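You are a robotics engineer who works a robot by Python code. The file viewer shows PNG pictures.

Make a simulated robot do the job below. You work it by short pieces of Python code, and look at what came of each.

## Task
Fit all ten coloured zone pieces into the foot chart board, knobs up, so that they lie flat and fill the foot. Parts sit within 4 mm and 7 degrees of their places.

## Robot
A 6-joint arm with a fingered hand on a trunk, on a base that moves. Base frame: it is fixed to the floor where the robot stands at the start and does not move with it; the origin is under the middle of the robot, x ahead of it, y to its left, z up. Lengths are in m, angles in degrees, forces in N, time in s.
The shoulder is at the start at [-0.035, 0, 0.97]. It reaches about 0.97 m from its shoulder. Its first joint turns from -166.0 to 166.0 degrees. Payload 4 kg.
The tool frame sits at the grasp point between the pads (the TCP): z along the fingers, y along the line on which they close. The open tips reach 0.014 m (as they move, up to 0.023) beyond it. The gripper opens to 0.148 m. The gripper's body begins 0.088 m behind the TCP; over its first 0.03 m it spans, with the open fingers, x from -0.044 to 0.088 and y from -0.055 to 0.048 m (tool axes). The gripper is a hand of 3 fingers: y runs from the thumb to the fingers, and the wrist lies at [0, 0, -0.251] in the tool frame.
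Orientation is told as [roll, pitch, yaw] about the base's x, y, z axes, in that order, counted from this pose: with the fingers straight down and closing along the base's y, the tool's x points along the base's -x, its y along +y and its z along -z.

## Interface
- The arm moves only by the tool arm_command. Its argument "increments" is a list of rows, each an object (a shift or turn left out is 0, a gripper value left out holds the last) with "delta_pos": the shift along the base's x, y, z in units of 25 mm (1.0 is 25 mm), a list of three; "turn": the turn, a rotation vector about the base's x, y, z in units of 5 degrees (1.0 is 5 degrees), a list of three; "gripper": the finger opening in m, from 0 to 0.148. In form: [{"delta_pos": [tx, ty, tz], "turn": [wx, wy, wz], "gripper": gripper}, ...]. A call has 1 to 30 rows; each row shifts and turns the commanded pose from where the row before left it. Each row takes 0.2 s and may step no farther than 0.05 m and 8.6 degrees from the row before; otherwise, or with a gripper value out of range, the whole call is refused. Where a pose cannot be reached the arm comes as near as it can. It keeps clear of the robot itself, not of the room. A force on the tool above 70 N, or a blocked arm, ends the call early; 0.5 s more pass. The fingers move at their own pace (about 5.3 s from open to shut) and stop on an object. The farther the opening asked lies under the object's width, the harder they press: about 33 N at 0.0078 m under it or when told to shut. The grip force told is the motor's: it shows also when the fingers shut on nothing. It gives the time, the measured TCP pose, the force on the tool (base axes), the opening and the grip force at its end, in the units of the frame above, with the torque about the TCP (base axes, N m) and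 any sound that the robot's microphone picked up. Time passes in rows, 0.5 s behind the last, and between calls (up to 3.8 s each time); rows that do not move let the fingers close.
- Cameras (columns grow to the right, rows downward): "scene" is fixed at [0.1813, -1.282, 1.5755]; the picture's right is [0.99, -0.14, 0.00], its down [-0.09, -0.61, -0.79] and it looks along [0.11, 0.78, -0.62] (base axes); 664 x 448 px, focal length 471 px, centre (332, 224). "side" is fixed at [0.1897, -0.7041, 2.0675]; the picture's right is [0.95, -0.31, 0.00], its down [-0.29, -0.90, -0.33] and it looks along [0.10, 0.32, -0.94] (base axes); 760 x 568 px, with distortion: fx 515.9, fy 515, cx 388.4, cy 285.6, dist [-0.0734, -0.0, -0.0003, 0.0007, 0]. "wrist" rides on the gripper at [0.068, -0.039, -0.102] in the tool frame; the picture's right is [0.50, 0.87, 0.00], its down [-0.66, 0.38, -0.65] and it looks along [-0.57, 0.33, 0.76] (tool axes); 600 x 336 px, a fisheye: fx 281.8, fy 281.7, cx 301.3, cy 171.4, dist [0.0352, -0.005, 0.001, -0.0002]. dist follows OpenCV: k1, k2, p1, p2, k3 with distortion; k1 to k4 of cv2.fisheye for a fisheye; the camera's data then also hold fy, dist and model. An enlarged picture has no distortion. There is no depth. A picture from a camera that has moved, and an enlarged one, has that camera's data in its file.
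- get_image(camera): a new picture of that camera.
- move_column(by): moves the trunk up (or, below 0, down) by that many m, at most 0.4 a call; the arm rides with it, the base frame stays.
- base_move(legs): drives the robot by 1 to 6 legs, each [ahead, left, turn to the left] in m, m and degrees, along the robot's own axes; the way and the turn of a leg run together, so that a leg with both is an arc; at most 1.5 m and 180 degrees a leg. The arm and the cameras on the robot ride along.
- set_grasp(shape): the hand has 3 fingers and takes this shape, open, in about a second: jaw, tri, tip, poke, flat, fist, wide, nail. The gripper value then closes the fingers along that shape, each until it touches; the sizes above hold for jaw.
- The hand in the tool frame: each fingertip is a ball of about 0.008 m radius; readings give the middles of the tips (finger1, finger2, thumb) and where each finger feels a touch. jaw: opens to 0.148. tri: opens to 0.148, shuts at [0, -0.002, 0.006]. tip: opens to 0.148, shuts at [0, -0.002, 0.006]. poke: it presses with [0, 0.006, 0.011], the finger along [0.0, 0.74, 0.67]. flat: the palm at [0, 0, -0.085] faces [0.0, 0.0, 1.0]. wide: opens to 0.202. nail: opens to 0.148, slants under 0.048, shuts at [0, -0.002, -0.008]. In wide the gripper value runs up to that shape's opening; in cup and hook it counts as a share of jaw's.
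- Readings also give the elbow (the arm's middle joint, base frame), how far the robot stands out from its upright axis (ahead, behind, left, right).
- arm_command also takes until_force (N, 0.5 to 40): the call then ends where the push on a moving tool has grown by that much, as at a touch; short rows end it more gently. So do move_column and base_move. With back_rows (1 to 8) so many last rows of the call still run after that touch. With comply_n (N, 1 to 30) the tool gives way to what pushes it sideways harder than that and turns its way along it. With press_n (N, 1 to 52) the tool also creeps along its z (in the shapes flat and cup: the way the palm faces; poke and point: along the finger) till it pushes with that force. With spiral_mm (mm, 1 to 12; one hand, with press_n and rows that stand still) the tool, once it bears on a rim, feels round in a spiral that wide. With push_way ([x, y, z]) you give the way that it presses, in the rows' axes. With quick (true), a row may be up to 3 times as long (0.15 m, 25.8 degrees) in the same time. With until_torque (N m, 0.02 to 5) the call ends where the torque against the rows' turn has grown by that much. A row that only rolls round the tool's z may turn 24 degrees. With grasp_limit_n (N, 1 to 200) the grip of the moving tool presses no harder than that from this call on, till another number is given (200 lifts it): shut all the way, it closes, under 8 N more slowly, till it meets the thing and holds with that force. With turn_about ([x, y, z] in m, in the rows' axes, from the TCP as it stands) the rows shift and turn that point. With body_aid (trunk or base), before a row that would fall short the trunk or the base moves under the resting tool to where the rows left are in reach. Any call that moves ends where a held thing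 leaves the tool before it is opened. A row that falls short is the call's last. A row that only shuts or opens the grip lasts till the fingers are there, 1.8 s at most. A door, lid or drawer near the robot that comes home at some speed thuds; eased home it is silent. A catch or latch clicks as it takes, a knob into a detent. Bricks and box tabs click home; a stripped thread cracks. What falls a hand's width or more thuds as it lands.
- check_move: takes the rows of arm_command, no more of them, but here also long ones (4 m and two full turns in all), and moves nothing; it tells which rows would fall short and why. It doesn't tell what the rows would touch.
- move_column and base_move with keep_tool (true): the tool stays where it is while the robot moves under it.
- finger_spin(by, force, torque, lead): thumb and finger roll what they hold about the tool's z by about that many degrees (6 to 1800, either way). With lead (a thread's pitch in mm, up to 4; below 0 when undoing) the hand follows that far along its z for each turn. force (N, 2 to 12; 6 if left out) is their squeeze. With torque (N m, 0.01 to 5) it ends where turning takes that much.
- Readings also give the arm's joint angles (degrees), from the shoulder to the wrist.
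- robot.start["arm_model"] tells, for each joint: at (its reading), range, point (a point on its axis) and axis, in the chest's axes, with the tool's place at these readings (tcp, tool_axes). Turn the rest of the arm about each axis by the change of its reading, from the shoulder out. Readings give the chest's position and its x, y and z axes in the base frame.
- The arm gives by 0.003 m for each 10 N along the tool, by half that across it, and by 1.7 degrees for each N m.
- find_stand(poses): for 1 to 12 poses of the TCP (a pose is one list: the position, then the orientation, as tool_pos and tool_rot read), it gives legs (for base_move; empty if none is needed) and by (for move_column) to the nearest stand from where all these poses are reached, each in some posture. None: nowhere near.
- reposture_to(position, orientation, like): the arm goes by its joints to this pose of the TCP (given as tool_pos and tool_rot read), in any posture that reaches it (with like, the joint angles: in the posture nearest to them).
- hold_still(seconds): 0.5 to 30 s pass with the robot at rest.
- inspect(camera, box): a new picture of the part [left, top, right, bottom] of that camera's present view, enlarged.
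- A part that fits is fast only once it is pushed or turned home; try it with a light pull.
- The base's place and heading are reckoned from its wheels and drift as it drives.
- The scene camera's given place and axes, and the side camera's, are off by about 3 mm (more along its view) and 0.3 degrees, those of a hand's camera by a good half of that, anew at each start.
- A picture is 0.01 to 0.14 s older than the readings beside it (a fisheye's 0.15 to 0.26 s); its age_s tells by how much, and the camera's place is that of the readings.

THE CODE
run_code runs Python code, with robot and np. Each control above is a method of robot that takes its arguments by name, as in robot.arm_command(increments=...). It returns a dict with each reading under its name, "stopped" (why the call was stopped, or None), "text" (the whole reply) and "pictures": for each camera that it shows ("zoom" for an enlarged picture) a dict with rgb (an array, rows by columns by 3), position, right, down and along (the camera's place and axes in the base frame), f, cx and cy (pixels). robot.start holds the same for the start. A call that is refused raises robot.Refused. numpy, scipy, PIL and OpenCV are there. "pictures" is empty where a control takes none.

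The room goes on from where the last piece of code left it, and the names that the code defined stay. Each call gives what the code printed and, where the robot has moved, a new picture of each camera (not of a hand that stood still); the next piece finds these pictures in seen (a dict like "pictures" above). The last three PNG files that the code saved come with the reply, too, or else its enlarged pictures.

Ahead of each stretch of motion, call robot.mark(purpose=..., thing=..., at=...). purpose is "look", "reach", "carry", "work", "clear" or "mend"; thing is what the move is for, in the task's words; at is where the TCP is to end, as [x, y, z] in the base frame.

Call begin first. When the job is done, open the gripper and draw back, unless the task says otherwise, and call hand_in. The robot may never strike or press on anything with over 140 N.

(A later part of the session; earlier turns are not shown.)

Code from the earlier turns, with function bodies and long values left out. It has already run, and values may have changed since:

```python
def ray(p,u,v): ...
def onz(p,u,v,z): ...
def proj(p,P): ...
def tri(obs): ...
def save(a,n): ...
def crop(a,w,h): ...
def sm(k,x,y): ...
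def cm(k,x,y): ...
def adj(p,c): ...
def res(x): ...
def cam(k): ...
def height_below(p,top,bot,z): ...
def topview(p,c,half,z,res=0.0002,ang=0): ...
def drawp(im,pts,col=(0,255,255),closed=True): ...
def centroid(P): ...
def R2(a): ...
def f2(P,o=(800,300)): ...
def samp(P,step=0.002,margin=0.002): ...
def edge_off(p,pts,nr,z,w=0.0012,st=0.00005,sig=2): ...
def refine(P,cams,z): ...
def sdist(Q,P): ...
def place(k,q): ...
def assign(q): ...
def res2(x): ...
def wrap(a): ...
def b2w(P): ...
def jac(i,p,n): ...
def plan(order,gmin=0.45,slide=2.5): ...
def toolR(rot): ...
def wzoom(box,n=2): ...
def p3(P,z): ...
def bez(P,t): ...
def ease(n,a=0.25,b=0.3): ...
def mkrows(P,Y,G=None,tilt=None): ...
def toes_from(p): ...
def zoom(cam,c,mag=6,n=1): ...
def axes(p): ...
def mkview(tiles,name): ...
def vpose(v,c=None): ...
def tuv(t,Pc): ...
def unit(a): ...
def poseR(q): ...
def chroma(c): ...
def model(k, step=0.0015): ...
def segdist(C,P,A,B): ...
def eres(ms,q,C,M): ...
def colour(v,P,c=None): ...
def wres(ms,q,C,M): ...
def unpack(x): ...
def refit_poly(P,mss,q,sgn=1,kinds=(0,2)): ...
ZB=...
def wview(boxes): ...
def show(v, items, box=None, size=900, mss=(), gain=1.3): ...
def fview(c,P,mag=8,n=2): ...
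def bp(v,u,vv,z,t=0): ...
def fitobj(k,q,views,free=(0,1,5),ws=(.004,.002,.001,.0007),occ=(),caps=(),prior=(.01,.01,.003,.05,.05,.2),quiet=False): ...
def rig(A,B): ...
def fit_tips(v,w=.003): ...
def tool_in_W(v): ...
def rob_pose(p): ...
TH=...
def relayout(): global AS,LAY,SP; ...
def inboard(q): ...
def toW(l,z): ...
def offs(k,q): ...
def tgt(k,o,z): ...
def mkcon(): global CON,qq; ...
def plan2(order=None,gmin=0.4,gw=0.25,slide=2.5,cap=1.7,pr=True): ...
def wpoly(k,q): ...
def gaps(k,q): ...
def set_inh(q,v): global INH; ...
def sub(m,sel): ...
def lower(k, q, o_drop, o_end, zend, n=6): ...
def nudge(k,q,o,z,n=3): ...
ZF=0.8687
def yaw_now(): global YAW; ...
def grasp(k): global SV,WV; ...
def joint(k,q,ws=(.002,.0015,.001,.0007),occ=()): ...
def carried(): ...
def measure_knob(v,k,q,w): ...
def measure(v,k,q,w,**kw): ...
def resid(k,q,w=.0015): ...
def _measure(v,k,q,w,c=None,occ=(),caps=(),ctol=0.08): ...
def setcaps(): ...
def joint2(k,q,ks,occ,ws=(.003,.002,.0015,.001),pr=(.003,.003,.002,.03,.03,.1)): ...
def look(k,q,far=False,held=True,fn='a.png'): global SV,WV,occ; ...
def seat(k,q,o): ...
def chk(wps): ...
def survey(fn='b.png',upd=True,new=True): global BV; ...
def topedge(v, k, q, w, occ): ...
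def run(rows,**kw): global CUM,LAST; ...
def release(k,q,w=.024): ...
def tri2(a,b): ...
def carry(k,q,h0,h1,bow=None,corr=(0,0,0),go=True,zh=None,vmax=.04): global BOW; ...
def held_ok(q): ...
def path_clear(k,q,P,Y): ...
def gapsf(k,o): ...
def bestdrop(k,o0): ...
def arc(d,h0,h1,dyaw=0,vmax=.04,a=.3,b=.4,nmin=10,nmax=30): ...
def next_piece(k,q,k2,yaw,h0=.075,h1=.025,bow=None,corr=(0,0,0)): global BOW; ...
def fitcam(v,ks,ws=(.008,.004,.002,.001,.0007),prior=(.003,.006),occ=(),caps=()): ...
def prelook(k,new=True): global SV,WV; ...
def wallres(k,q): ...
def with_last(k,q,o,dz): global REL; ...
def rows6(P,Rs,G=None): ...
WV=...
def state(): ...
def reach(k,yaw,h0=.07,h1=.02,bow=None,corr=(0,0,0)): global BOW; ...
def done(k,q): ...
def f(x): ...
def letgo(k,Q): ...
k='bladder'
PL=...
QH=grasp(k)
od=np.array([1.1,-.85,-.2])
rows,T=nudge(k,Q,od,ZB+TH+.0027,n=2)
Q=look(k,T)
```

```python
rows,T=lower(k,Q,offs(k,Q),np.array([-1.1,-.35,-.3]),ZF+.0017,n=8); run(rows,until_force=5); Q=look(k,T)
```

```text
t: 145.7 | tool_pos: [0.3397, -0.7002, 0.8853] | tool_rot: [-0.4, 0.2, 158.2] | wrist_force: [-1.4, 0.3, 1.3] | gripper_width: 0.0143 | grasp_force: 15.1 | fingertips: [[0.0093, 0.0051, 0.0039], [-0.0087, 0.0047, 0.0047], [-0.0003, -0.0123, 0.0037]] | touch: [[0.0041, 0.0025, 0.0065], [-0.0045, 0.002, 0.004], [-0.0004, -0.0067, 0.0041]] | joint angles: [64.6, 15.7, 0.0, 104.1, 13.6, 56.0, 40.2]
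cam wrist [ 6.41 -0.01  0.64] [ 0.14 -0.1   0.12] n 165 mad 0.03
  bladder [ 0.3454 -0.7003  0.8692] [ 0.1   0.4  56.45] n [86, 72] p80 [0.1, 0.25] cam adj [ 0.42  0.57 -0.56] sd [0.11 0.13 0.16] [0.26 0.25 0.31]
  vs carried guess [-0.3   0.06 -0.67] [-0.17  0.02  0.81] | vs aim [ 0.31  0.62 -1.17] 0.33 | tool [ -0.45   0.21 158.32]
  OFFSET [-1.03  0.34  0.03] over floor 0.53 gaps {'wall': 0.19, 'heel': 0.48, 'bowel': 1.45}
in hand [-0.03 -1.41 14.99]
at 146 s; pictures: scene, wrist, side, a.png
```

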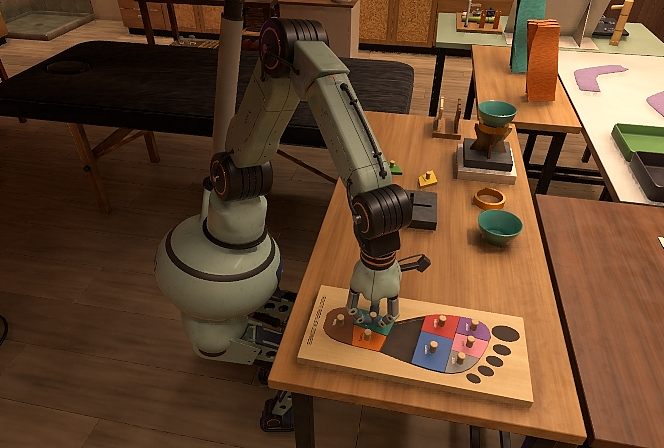

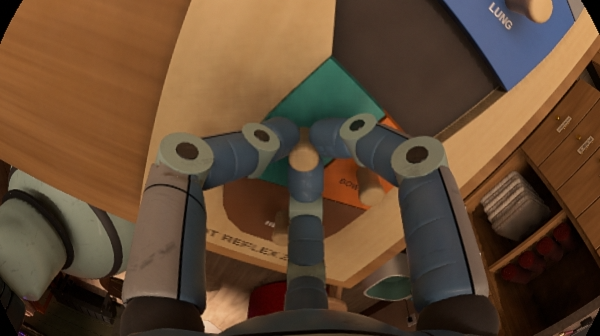

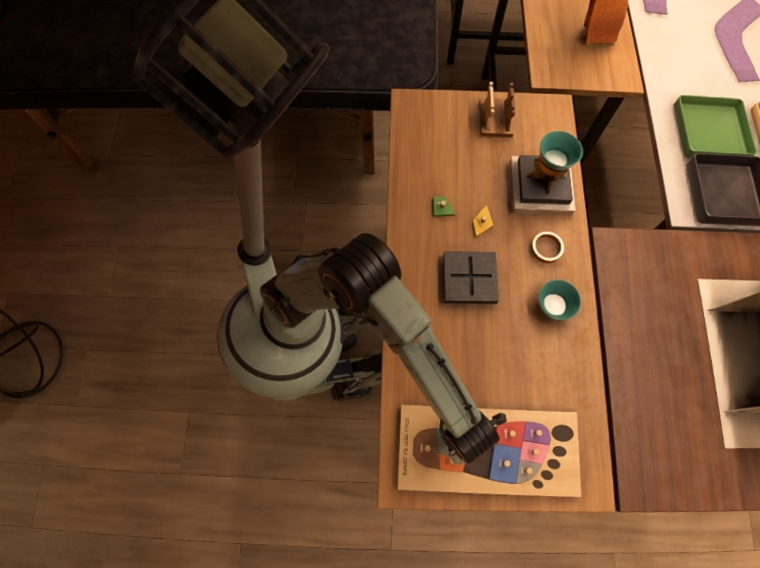

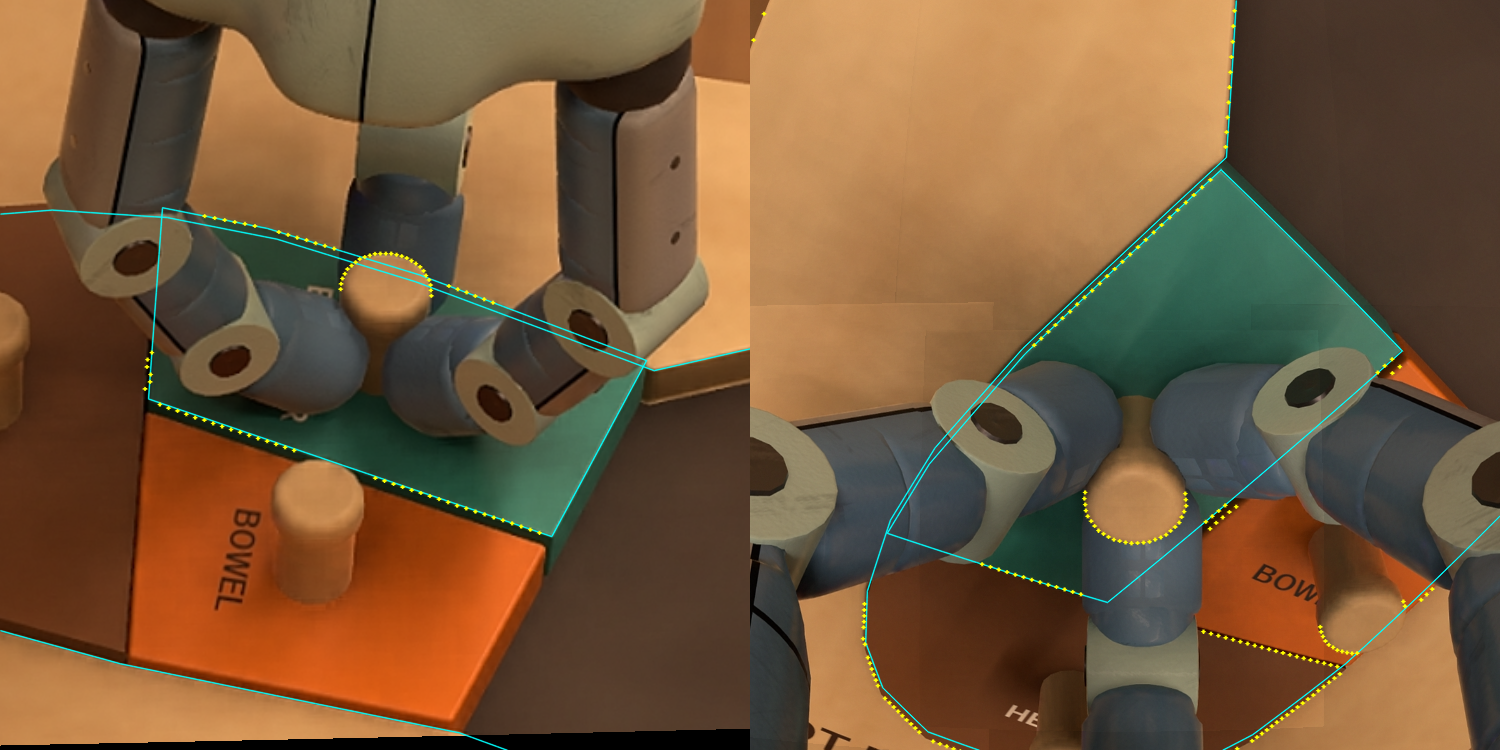

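```python
Q=letgo(k,Q)
```

```text
t: 147.0 | tool_pos: [0.3404, -0.7002, 0.8853] | tool_rot: [-0.4, 0.2, 158.2] | wrist_force: [0.6, -0.7, 5.3] | mean force: [-0.45, -0.01, 2.35] | gripper_width: 0.0301 | grasp_force: 1.0 | fingertips: [[0.0199, 0.0116, 0.0056], [-0.0194, 0.0104, 0.0057], [-0.0007, -0.0214, 0.005]] | touch: [[0.0171, 0.0132, 0.0147], [-0.0184, 0.0117, 0.0149], -] | joint angles: [64.6, 15.6, 0.0, 103.9, 13.6, 56.1, 40.3]
cam wrist [6.63 1.98 0.73] [ 0.08 -0.09  0.11] n 119 mad 0.015
  bladder [ 0.3456 -0.7003  0.869 ] [-0.16  0.05 56.34] n [86, 86] p80 [0.1, 0.21] cam adj [ 0.23  0.33 -0.36] sd [0.11 0.12 0.14] [0.23 0.21 0.25]
  vs carried guess [ 0.16 -0.07  0.26] [-0.16  0.05 -0.11] | vs aim [ 0.16 -0.07  0.26] -0.11 | tool [ -0.4    0.22 158.3 ]
  OFFSET [-0.86  0.33 -0.08] over floor 0.26 gaps {'wall': 0.14, 'heel': 0.72, 'bowel': 1.54}
at 147 s; pictures: scene, wrist, side, a.png
```

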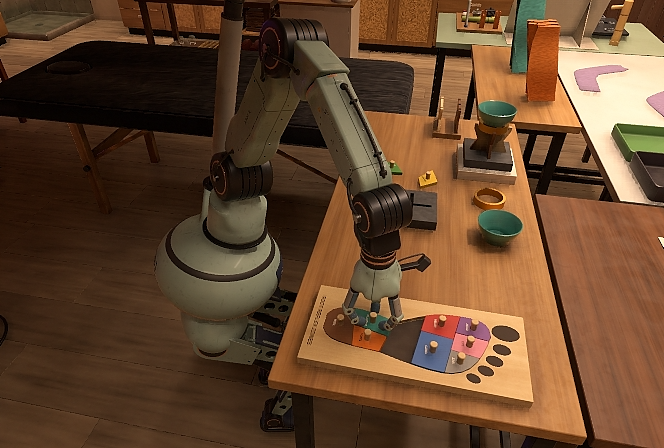

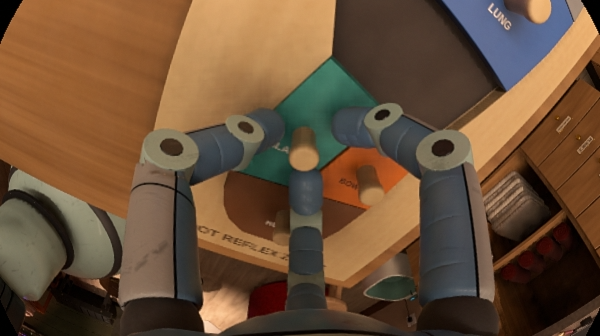

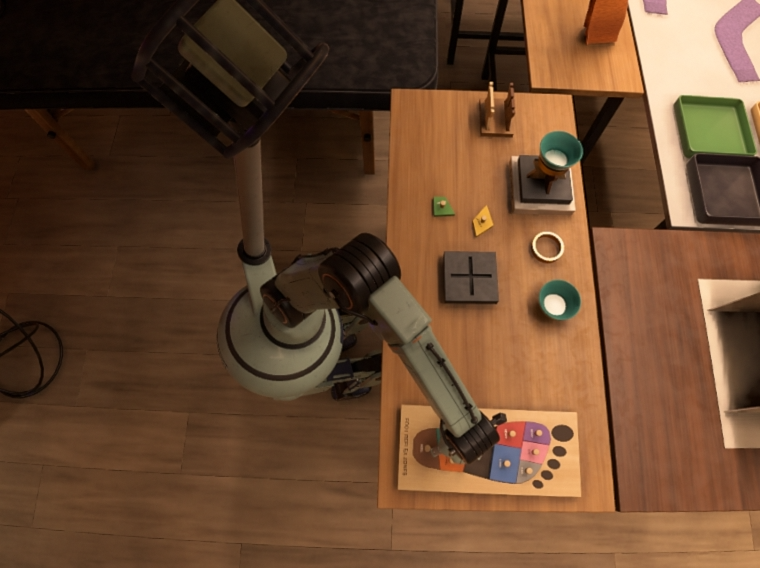

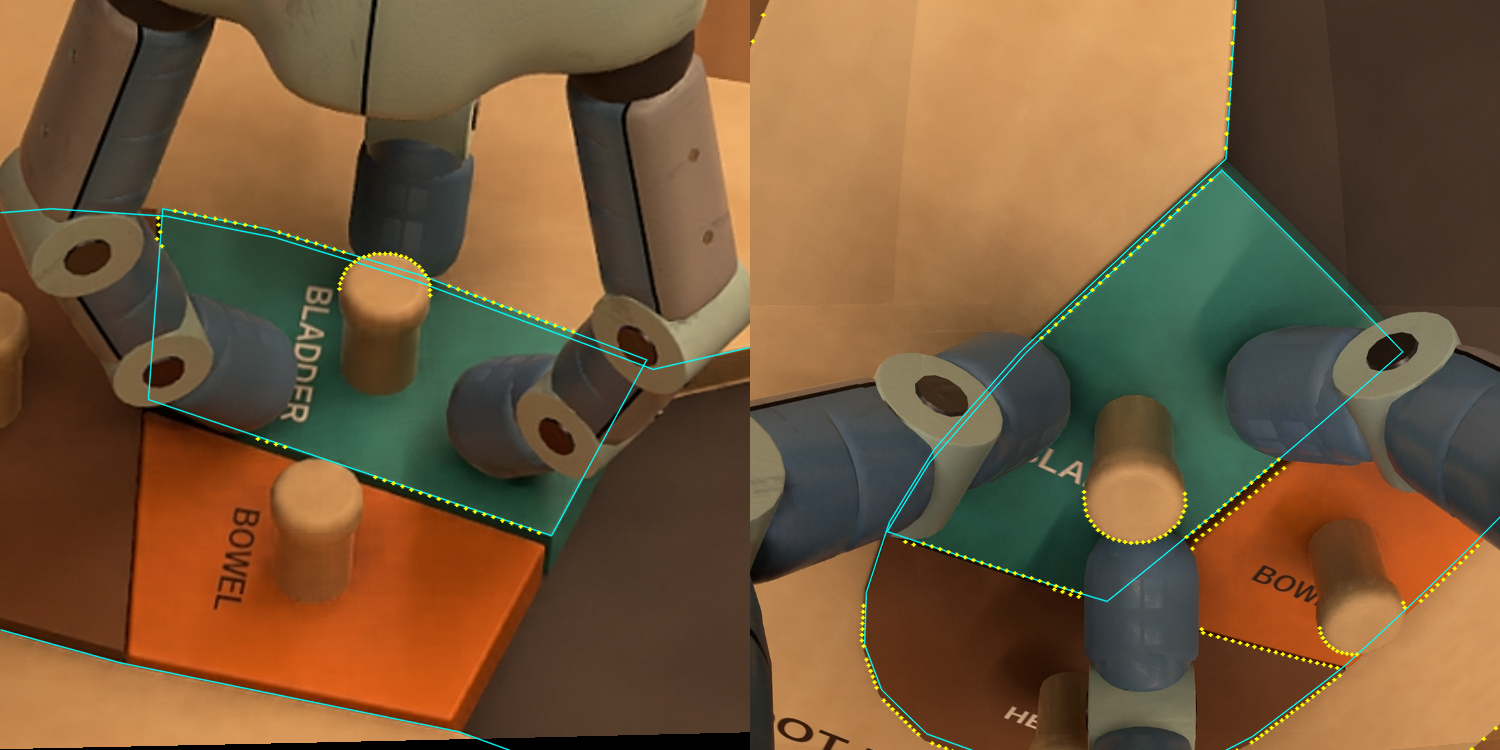

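```python
done(k,Q)
LAST=robot.hold_still(seconds=.5);ft=np.array(LAST['fingertips']);print(ft,LAST['wrist_force'],yaw_now())
k='kidney'
if np.linalg.norm(ft[:,:2],axis=1).min()>.019 and reach(k,-157,h0=.08,h1=.045,bow=[(.01,0,0),(.01,0,0)],corr=(0,-.002,0)): prelook(k); survey(); PL=plan2()
```

```text
[[ 0.0189  0.0107  0.0049]
 [-0.0184  0.0115  0.0049]
 [-0.0007 -0.0214  0.005 ]] [0.5, 0.3, 4.1] (array([ 0.3453, -0.7015,  0.8849]), np.float64(-201.69721431255095))
reach [0.1791 0.5669 0.0201] 44.7 26 [-0.3   0.33] first rows [[0.0, 0.0, 2.0], [0.0, 0.0, 7.0], [0.0, 1.0, 15.0], [1.0, 3.0, 27.0], [5.0, 13.0, 41.0]]
t: 152.9 | tool_pos: [0.5178, -0.134, 0.9056] | tool_rot: [-0.2, 0.2, -156.8] | wrist_force: [0.4, 0.1, -0.5] | gripper_width: 0.027 | grasp_force: 0.0 | fingertips: [[0.0186, 0.0111, 0.006], [-0.0188, 0.0106, 0.0061], [0.0, -0.0208, 0.006]] | joint angles: [-22.5, 4.6, 0.0, 108.6, -5.3, 55.7, 92.2]
kidney [ 0.5242 -0.1328  0.857 ] [ 0.  0. -0.] n [92] mad [0.05] sd [0.1  0.29 0.  ] [0.   0.   0.34]
  shift [-0.17 -0.2 ]
cam wrist [5.01 3.88 1.69] [ 0.   -0.01  0.1 ] n 238 mad 0.092
  tool-knob [-1.    0.07 49.08] -156.67
board shift [0.   0.05] -0.011 [538, 553]
  head offset [ 0.16  0.52 -0.38] was [ 0.15  0.51 -0.36] n [82, 101] res 0.07 0.2 z -0.07 tilt [ 0.1 -0. ]
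  pink offset [0.04 0.16 0.1 ] was [0.04 0.16 0.09] n [90, 93] res -0.0 0.09 z 0.02 tilt [0.  0.1]
  ear offset [0.35 0.43 0.28] was [0.35 0.42 0.28] n [84, 84] res 0.0 0.1 z 0.09 tilt [0.6 0.2]
  heart offset [ 0.41  0.82 -0.43] was [ 0.42  0.81 -0.43] n [126, 131] res -0.12 0.22 z 0.07 tilt [-0.2  0.2]
  lung offset [0.96 1.13 0.29] was [0.96 1.13 0.28] n [164, 164] res -0.04 0.15 z 0.27 tilt [0.3 0.5]
  heel offset [-0.74  0.45 -0.46] was [-0.75  0.43 -0.45] n [135, 135] res -0.1 0.2 z 0.32 tilt [-0.2  0. ]
  bowel offset [-1.54 -0.12 -0.25] was [-1.53 -0.14 -0.24] n [111, 122] res -0.25 0.14 z 0.16 tilt [-1.2  0.7]
  bladder offset [-0.87  0.31  0.1 ] was [-0.86  0.33 -0.08] n [114, 132] res 0.05 0.17 z 0.44 tilt [ 0.2 -0.1]
kidney final [ 1.36 -0.66 -0.  ] drop [ 0.34  1.07 -0.  ] clear 1.7
stomach final [-0.18 -0.87 -0.  ] drop [-0.18 -0.87 -0.  ] clear 1.26
at 153 s; pictures: scene, wrist, side, a.png, b.png
```

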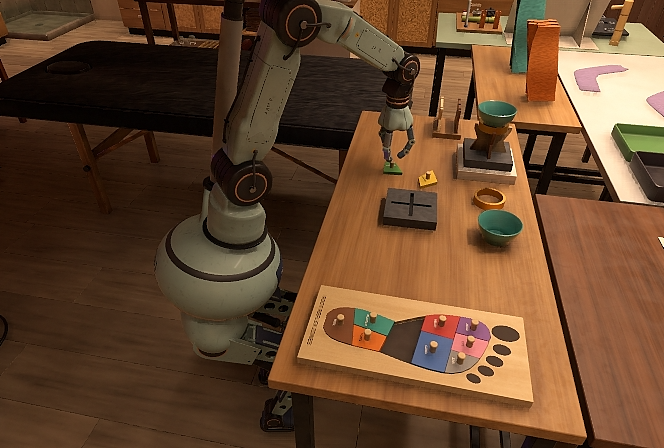

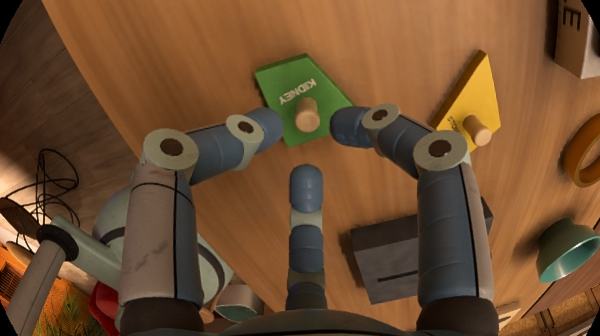

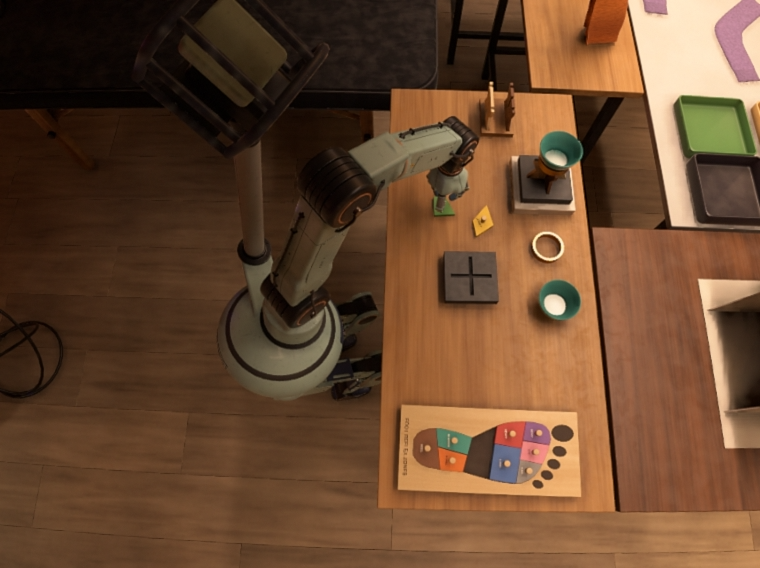

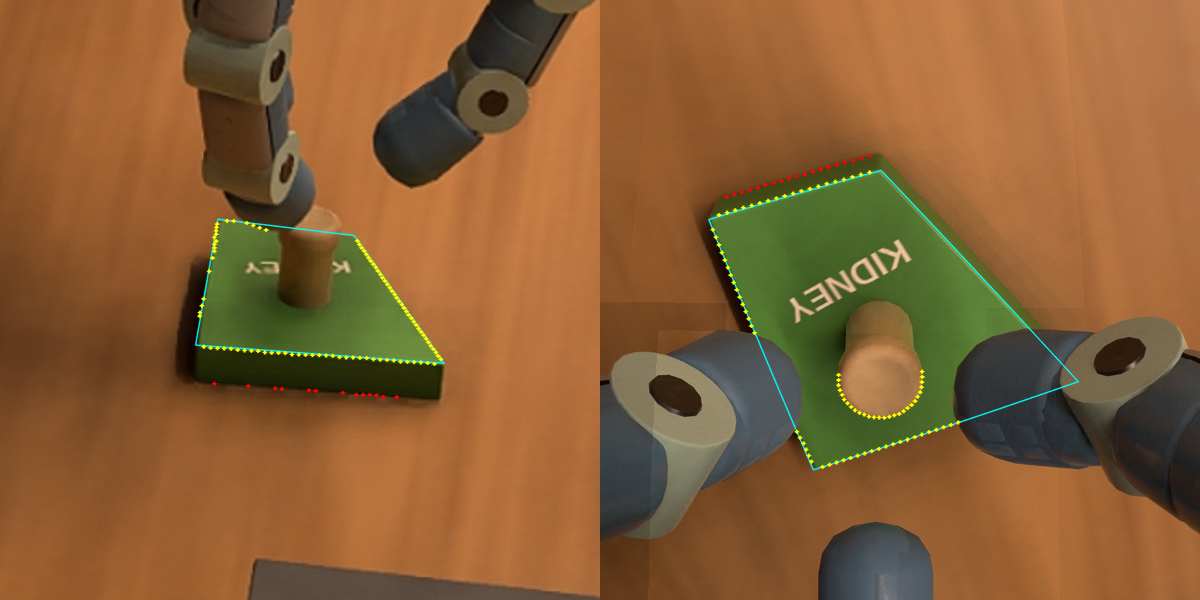

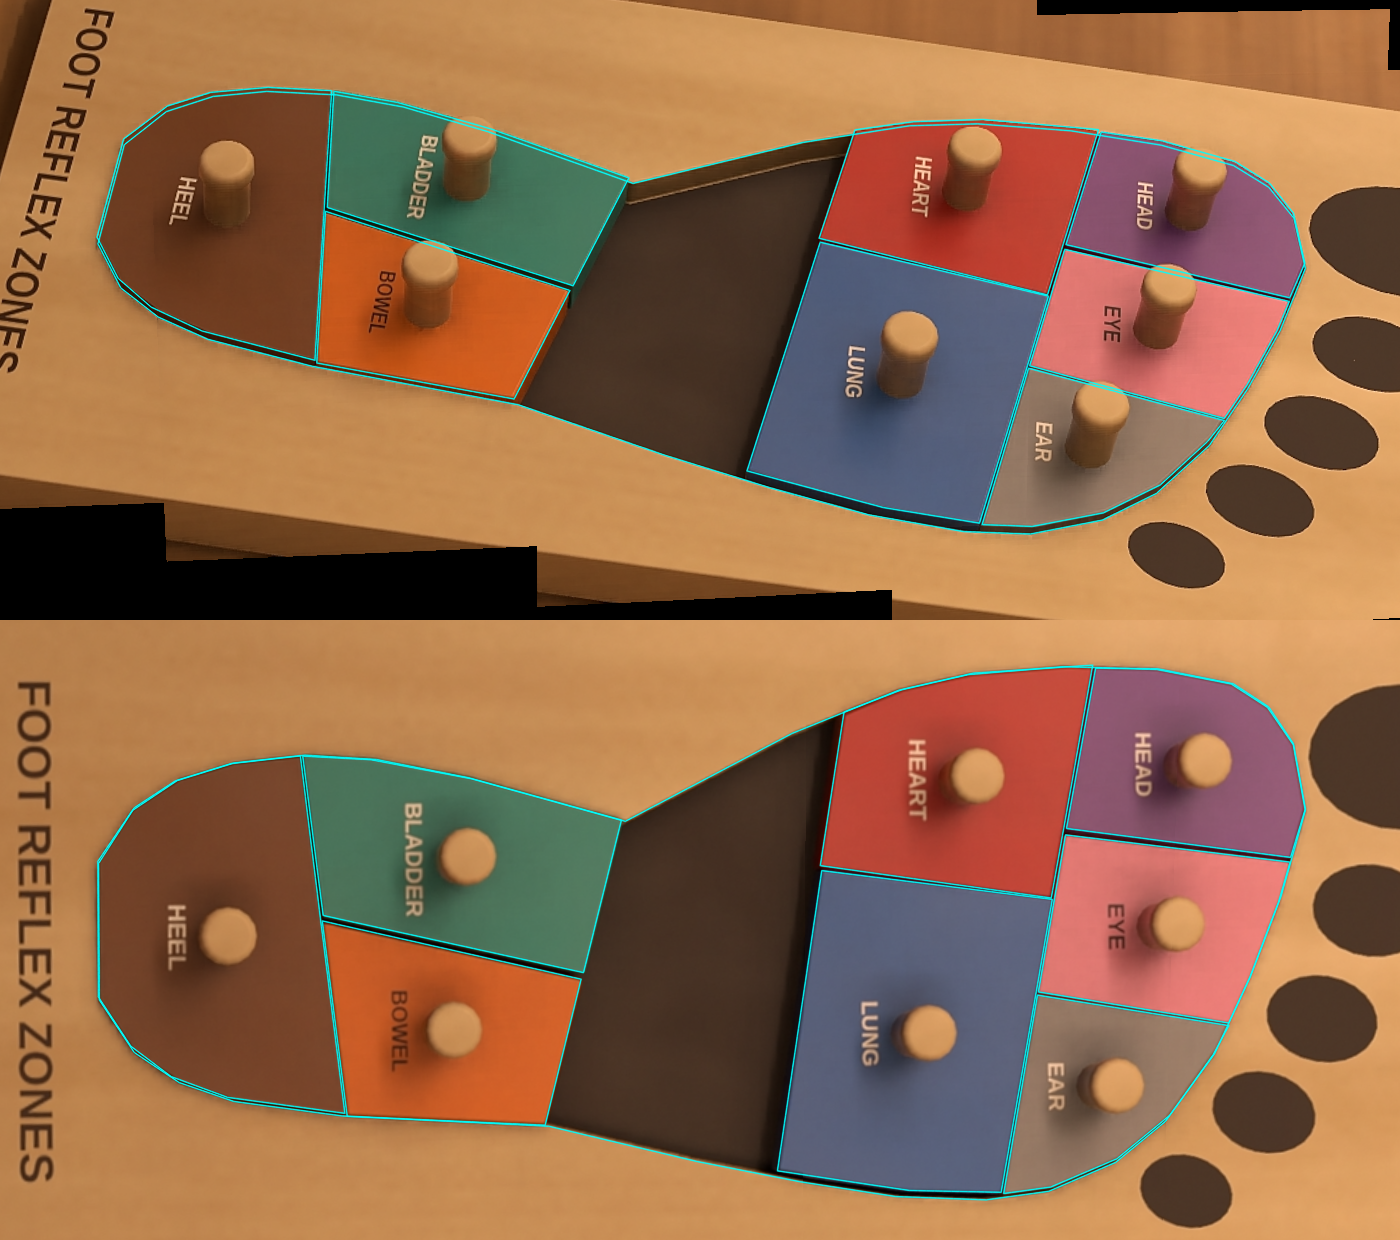

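```python
for v in(1,2,3,4): bestdrop(k,np.array([.3,v,0.]))
WV['c'][2]-=.0006
QH=grasp(k)
def held_ok(q): return .008<LAST['gripper_width']<.0155 and LAST['grasp_force']>6 and np.abs(np.degrees(q[3:5])).max()<2.5
print(held_ok(QH))
if held_ok(QH): T=carry(k,QH,.085,.055,bow=[(.005,0,0),(.005,0,0)],go=False)
```

```text
best drop [0.18 2.33 0.24] {'wall': 2.52, 'lung': 2.14, 'bowel': 2.14, 'bladder': 5.93}
best drop [0.19 2.37 0.24] {'wall': 2.57, 'lung': 2.13, 'bowel': 2.14, 'bladder': 5.88}
best drop [0.19 2.39 0.24] {'wall': 2.58, 'lung': 2.14, 'bowel': 2.13, 'bladder': 5.86}
best drop [0.2  2.42 0.24] {'wall': 2.62, 'lung': 2.13, 'bowel': 2.13, 'bladder': 5.83}
t: 155.8 | tool_pos: [0.5177, -0.1323, 0.8742] | tool_rot: [-0.2, 0.1, -156.8] | wrist_force: [0.1, 0.7, -0.9] | gripper_width: 0.0117 | grasp_force: 15.0 | fingertips: [[0.0113, 0.0061, 0.0042], [-0.0093, 0.0051, 0.0044], [0.0005, -0.0117, 0.0043]] | touch: [[0.007, 0.0033, 0.0049], [-0.0041, 0.0019, 0.0053], [0.0012, -0.0054, 0.0036]] | joint angles: [-22.3, 7.2, 0.0, 110.7, -5.6, 51.0, 92.5]
  joint n [96, 96] mad 0.047 cam adj [-0.98 -0.14 -1.68]
  grasp moved it [-0.09  1.69  0.75] [0.38 0.02 1.29]
in hand [ 1.5  -0.77 15.57]
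True
carry [-0.1397 -0.6379  0.0248] 73.1 30 {'block': 31, 'board': 6, 'bladder': 4, 'bowel': 4, 'heart': 33, 'lung': 4}
at 156 s; pictures: scene, wrist, side, b.png
```

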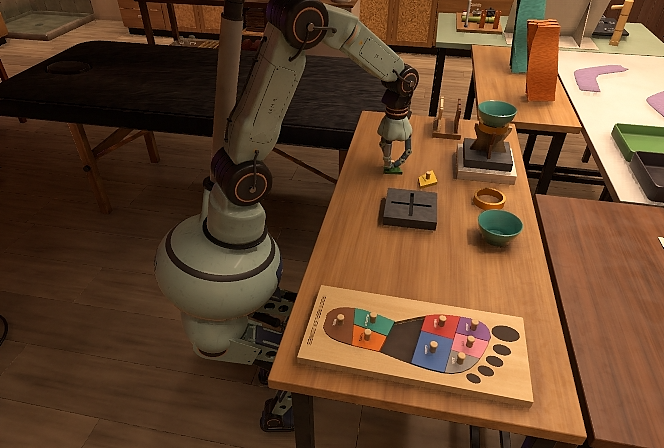

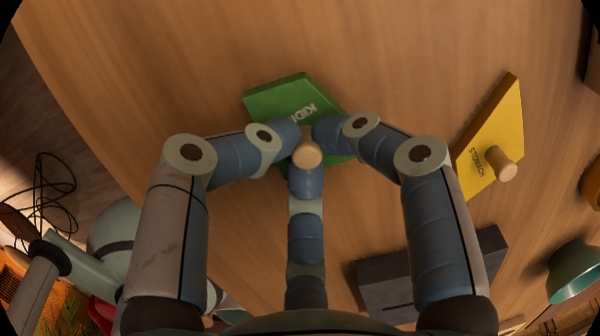

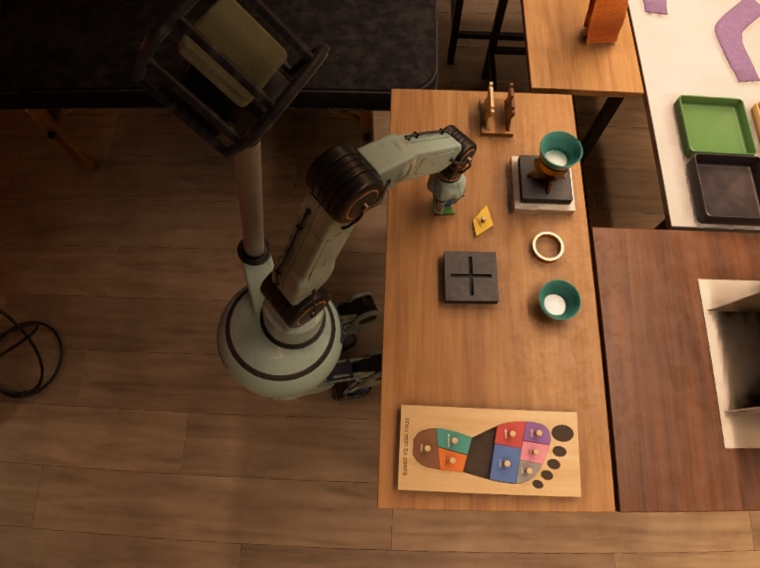

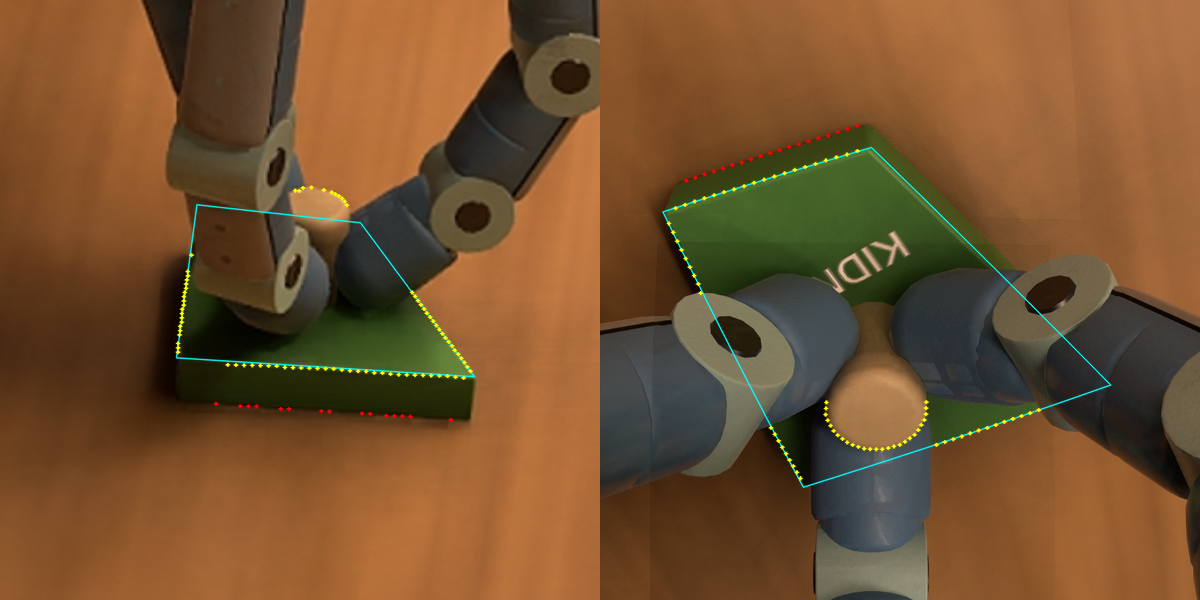

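```python
PL[k]['drop']=np.array([.2,2.4,.24])
T=carry(k,QH,.085,.055,bow=[(.005,0,0),(.005,0,0)],corr=(0,.002,0))
if T is not None: Q=look(k,T,far=True)
```

```text
carry [-0.1394 -0.6346  0.0248] 73.3 30 {'block': 31, 'board': 6, 'bladder': 4, 'bowel': 4, 'heart': 31, 'lung': 4}
t: 162.1 | tool_pos: [0.3805, -0.7681, 0.9001] | tool_rot: [-0.4, 0.0, -83.9] | wrist_force: [-0.5, 0.0, 0.6] | gripper_width: 0.0116 | grasp_force: 14.9 | fingertips: [[0.0113, 0.0061, 0.0042], [-0.0093, 0.0051, 0.0044], [0.0005, -0.0117, 0.0043]] | touch: [[0.0072, 0.0019, 0.0043], [-0.0043, 0.0018, 0.0052], [0.0017, -0.0054, 0.0045]] | joint angles: [63.9, 25.7, 0.0, 85.0, 11.5, 64.6, -74.3]
cam wrist [ 3.43 -2.25  2.6 ] [0.15 0.2  0.19] n 272 mad 0.064
  kidney [ 0.3848 -0.7686  0.8839] [-0.18  1.24 74.4 ] n [120, 69] p80 [0.15, 0.21] cam adj [ 0.01  0.19 -0.22] sd [0.1  0.09 0.11] [0.31 0.23 0.24]
  vs carried guess [ 0.29 -0.37 -0.63] [-0.26  0.55  0.01] | vs aim [ 2.76 -0.93  1.38] -0.31 | tool [ -0.49   0.13 -83.66]
  OFFSET [ 3.11  2.5  -0.07] over floor 15.23 gaps {'wall': 3.34, 'lung': -0.9, 'bowel': 4.93, 'bladder': 6.63}
in hand [ 1.03 -0.56 16.05]
at 162 s; pictures: scene, wrist, side, a.png
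```

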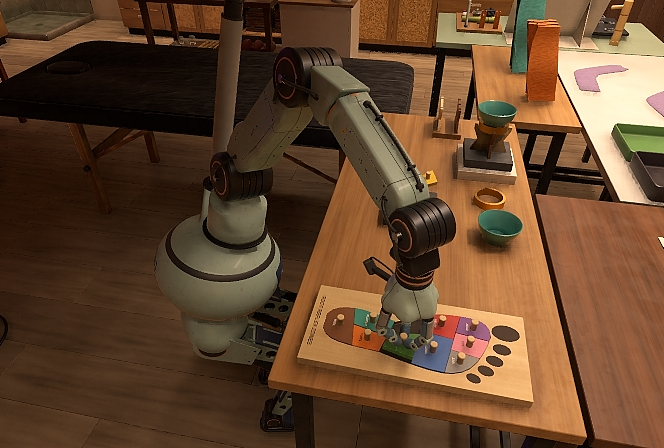

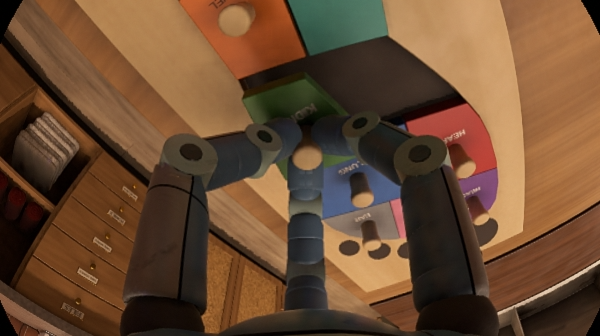

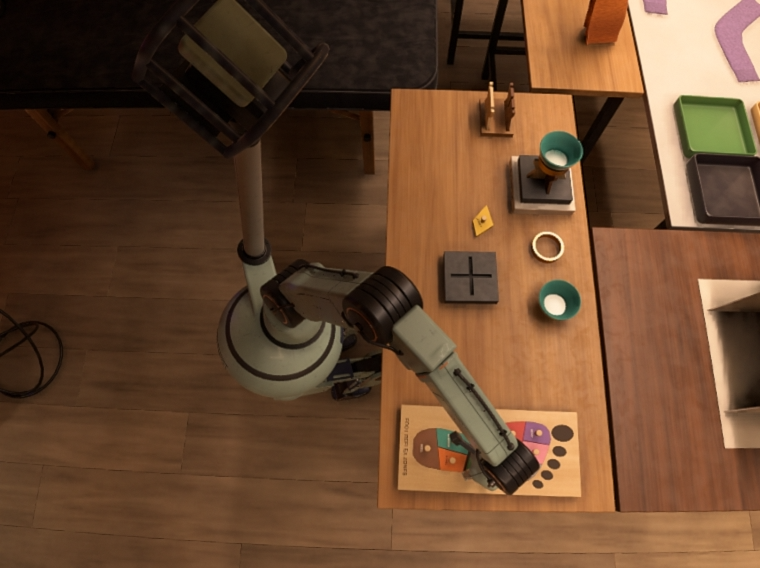

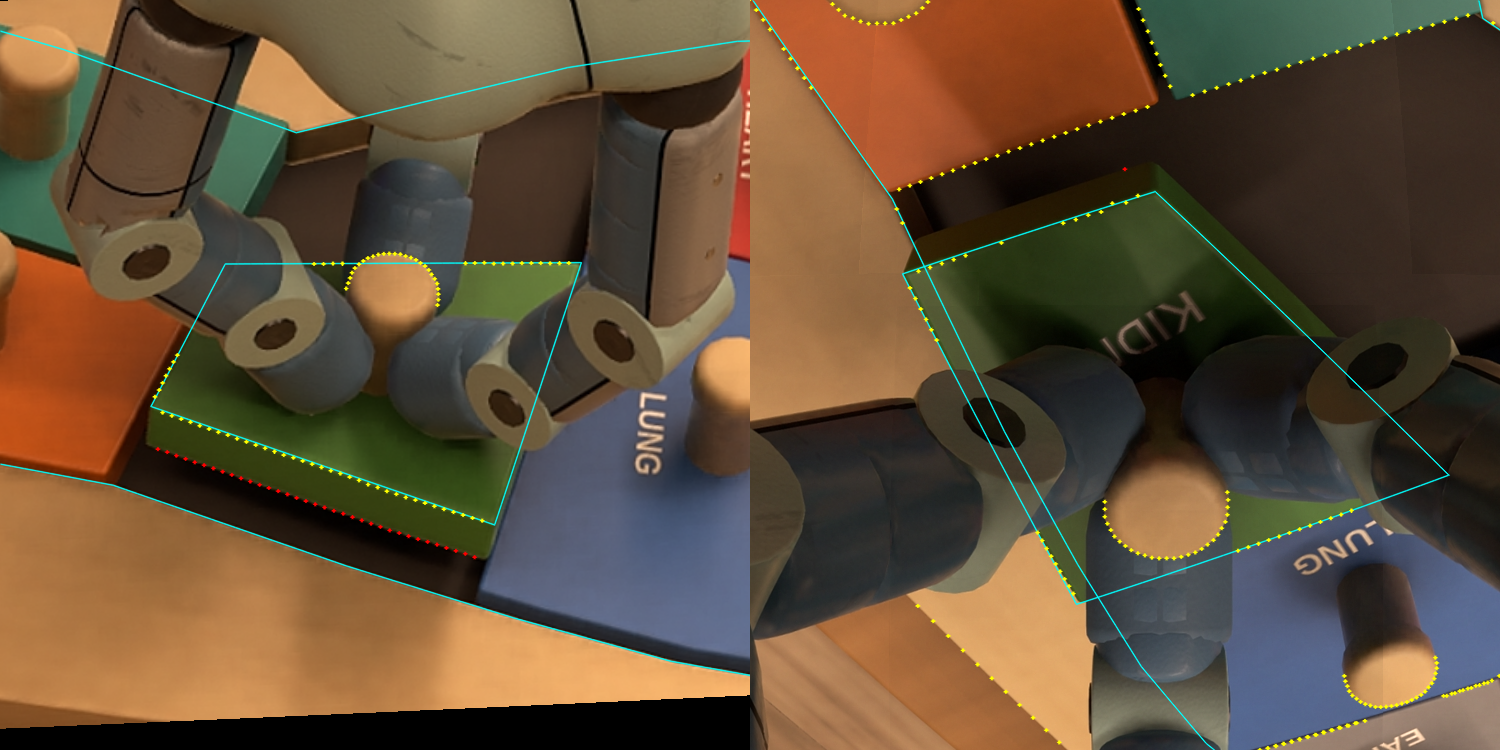

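```python
od=np.array([0.,2.3,.24])
rows,T=nudge(k,Q,od,ZB+TH+.0035,n=3); run(rows); Q=look(k,T)
g=gaps(k,Q)
for o in([1.36,-.66,0],[1.,-.4,0],[1.,-.2,0],[1.5,-.5,.2]): print(o,gaps(k,tgt(k,np.array(o,float),ZF)))
```

```text
t: 163.0 | tool_pos: [0.3771, -0.7683, 0.8963] | tool_rot: [-0.4, 0.1, -83.5] | wrist_force: [0.0, -0.7, 0.0] | gripper_width: 0.0116 | grasp_force: 14.6 | fingertips: [[0.0113, 0.0061, 0.0042], [-0.0082, 0.0057, 0.005], [0.0005, -0.0117, 0.0043]] | touch: [[0.006, 0.0018, 0.0049], [-0.0043, 0.0021, 0.0047], [0.0013, -0.006, 0.0047]] | joint angles: [64.1, 25.6, 0.0, 85.9, 11.7, 63.8, -75.1]
cam wrist [ 3.53 -2.86  2.18] [0.11 0.07 0.14] n 268 mad 0.061
  kidney [ 0.3817 -0.7677  0.8787] [-0.11  1.34 74.94] n [118, 67] p80 [0.14, 0.3] cam adj [ 0.08  0.18 -0.24] sd [0.1  0.09 0.12] [0.33 0.24 0.25]
  vs carried guess [ 0.04  0.12 -0.13] [-0.01  0.09  0.05] | vs aim [-0.09 -0.01 -1.36] 0.23 | tool [ -0.49   0.16 -83.2 ]
  OFFSET [-0.08  2.26  0.47] over floor 9.99 gaps {'wall': 2.27, 'lung': 2.29, 'bowel': 1.87, 'bladder': 6.02}
in hand [ 1.1  -0.6  16.01]
[1.36, -0.66, 0] {'wall': -0.08, 'lung': 0.36, 'bowel': 4.06}
[1.0, -0.4, 0] {'wall': 0.1, 'lung': 0.76, 'bowel': 3.65}
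[1.0, -0.2, 0] {'wall': 0.29, 'lung': 0.79, 'bowel': 3.6}
[1.5, -0.5, 0.2] {'wall': 0.11, 'lung': 0.36, 'bowel': 4.13}
at 163 s; pictures: scene, wrist, side, a.png
```

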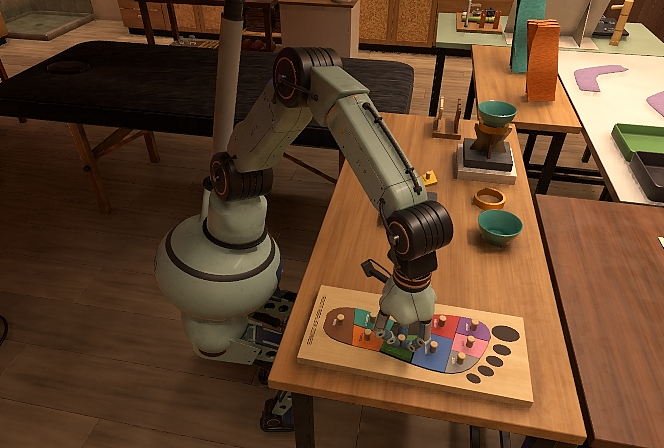

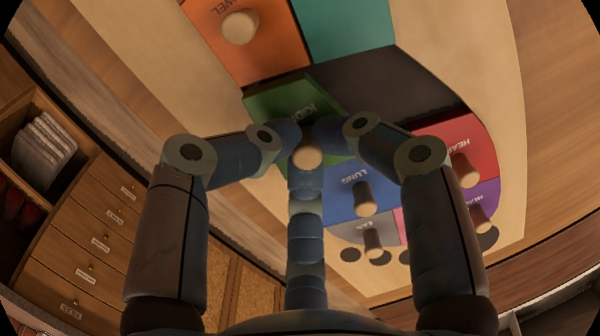

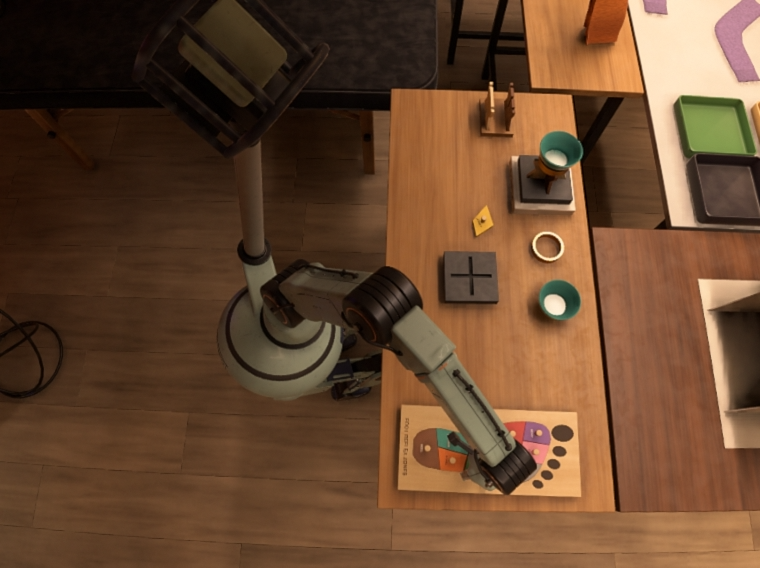

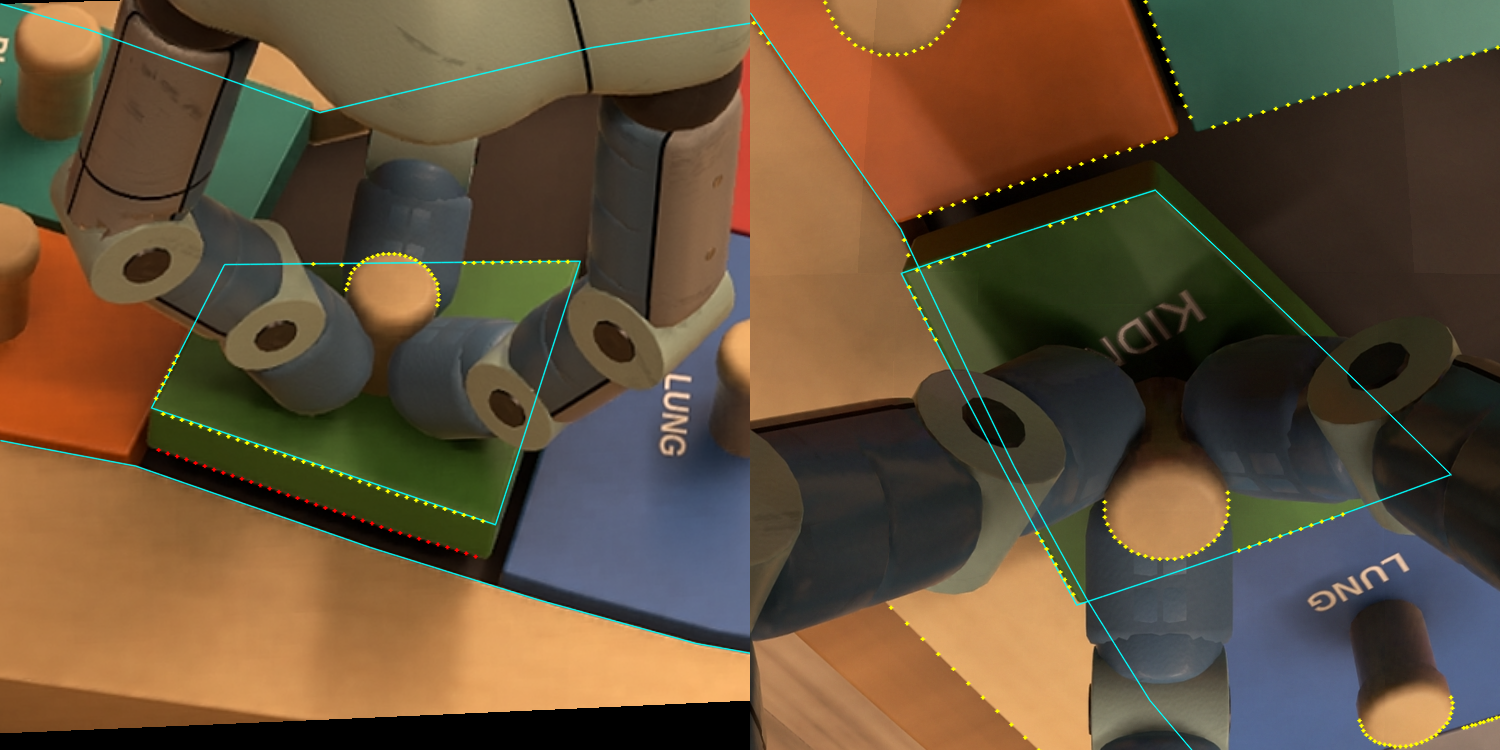

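```python
rows,T=lower(k,Q,offs(k,Q),np.array([1.35,-.9,.1]),ZF+.002,n=7); run(rows,until_force=5); Q=look(k,T)
```

```text
t: 164.8 | tool_pos: [0.3766, -0.7696, 0.8878] | tool_rot: [-0.4, 0.1, -83.5] | wrist_force: [0.2, -0.1, -0.4] | gripper_width: 0.0116 | grasp_force: 15.3 | fingertips: [[0.0113, 0.0061, 0.0042], [-0.0091, 0.0047, 0.0052], [0.0005, -0.0117, 0.0043]] | touch: [[0.0074, 0.0024, 0.0054], [-0.0039, 0.0017, 0.005], [0.0009, -0.0064, 0.0052]] | joint angles: [64.0, 26.4, 0.0, 85.9, 11.7, 63.0, -75.3]
cam wrist [ 4.24 -1.75  1.14] [0.2  0.1  0.19] n 268 mad 0.059
  kidney [ 0.3817 -0.7698  0.871 ] [-0.06  1.44 74.87] n [85, 64] p80 [0.12, 0.2] cam adj [ 0.17  0.26 -0.16] sd [0.1  0.09 0.12] [0.33 0.25 0.26]
  vs carried guess [0.03 0.31 0.17] [ 0.03  0.08 -0.11] | vs aim [-0.26  1.3   0.32] 0.31 | tool [ -0.52   0.13 -83.2 ]
  OFFSET [0.65 0.22 0.41] over floor 2.32 gaps {'wall': 0.51, 'lung': 1.27, 'bowel': 3.1}
in hand [ 1.32 -0.65 15.73]
at 165 s; pictures: scene, wrist, side, a.png
```

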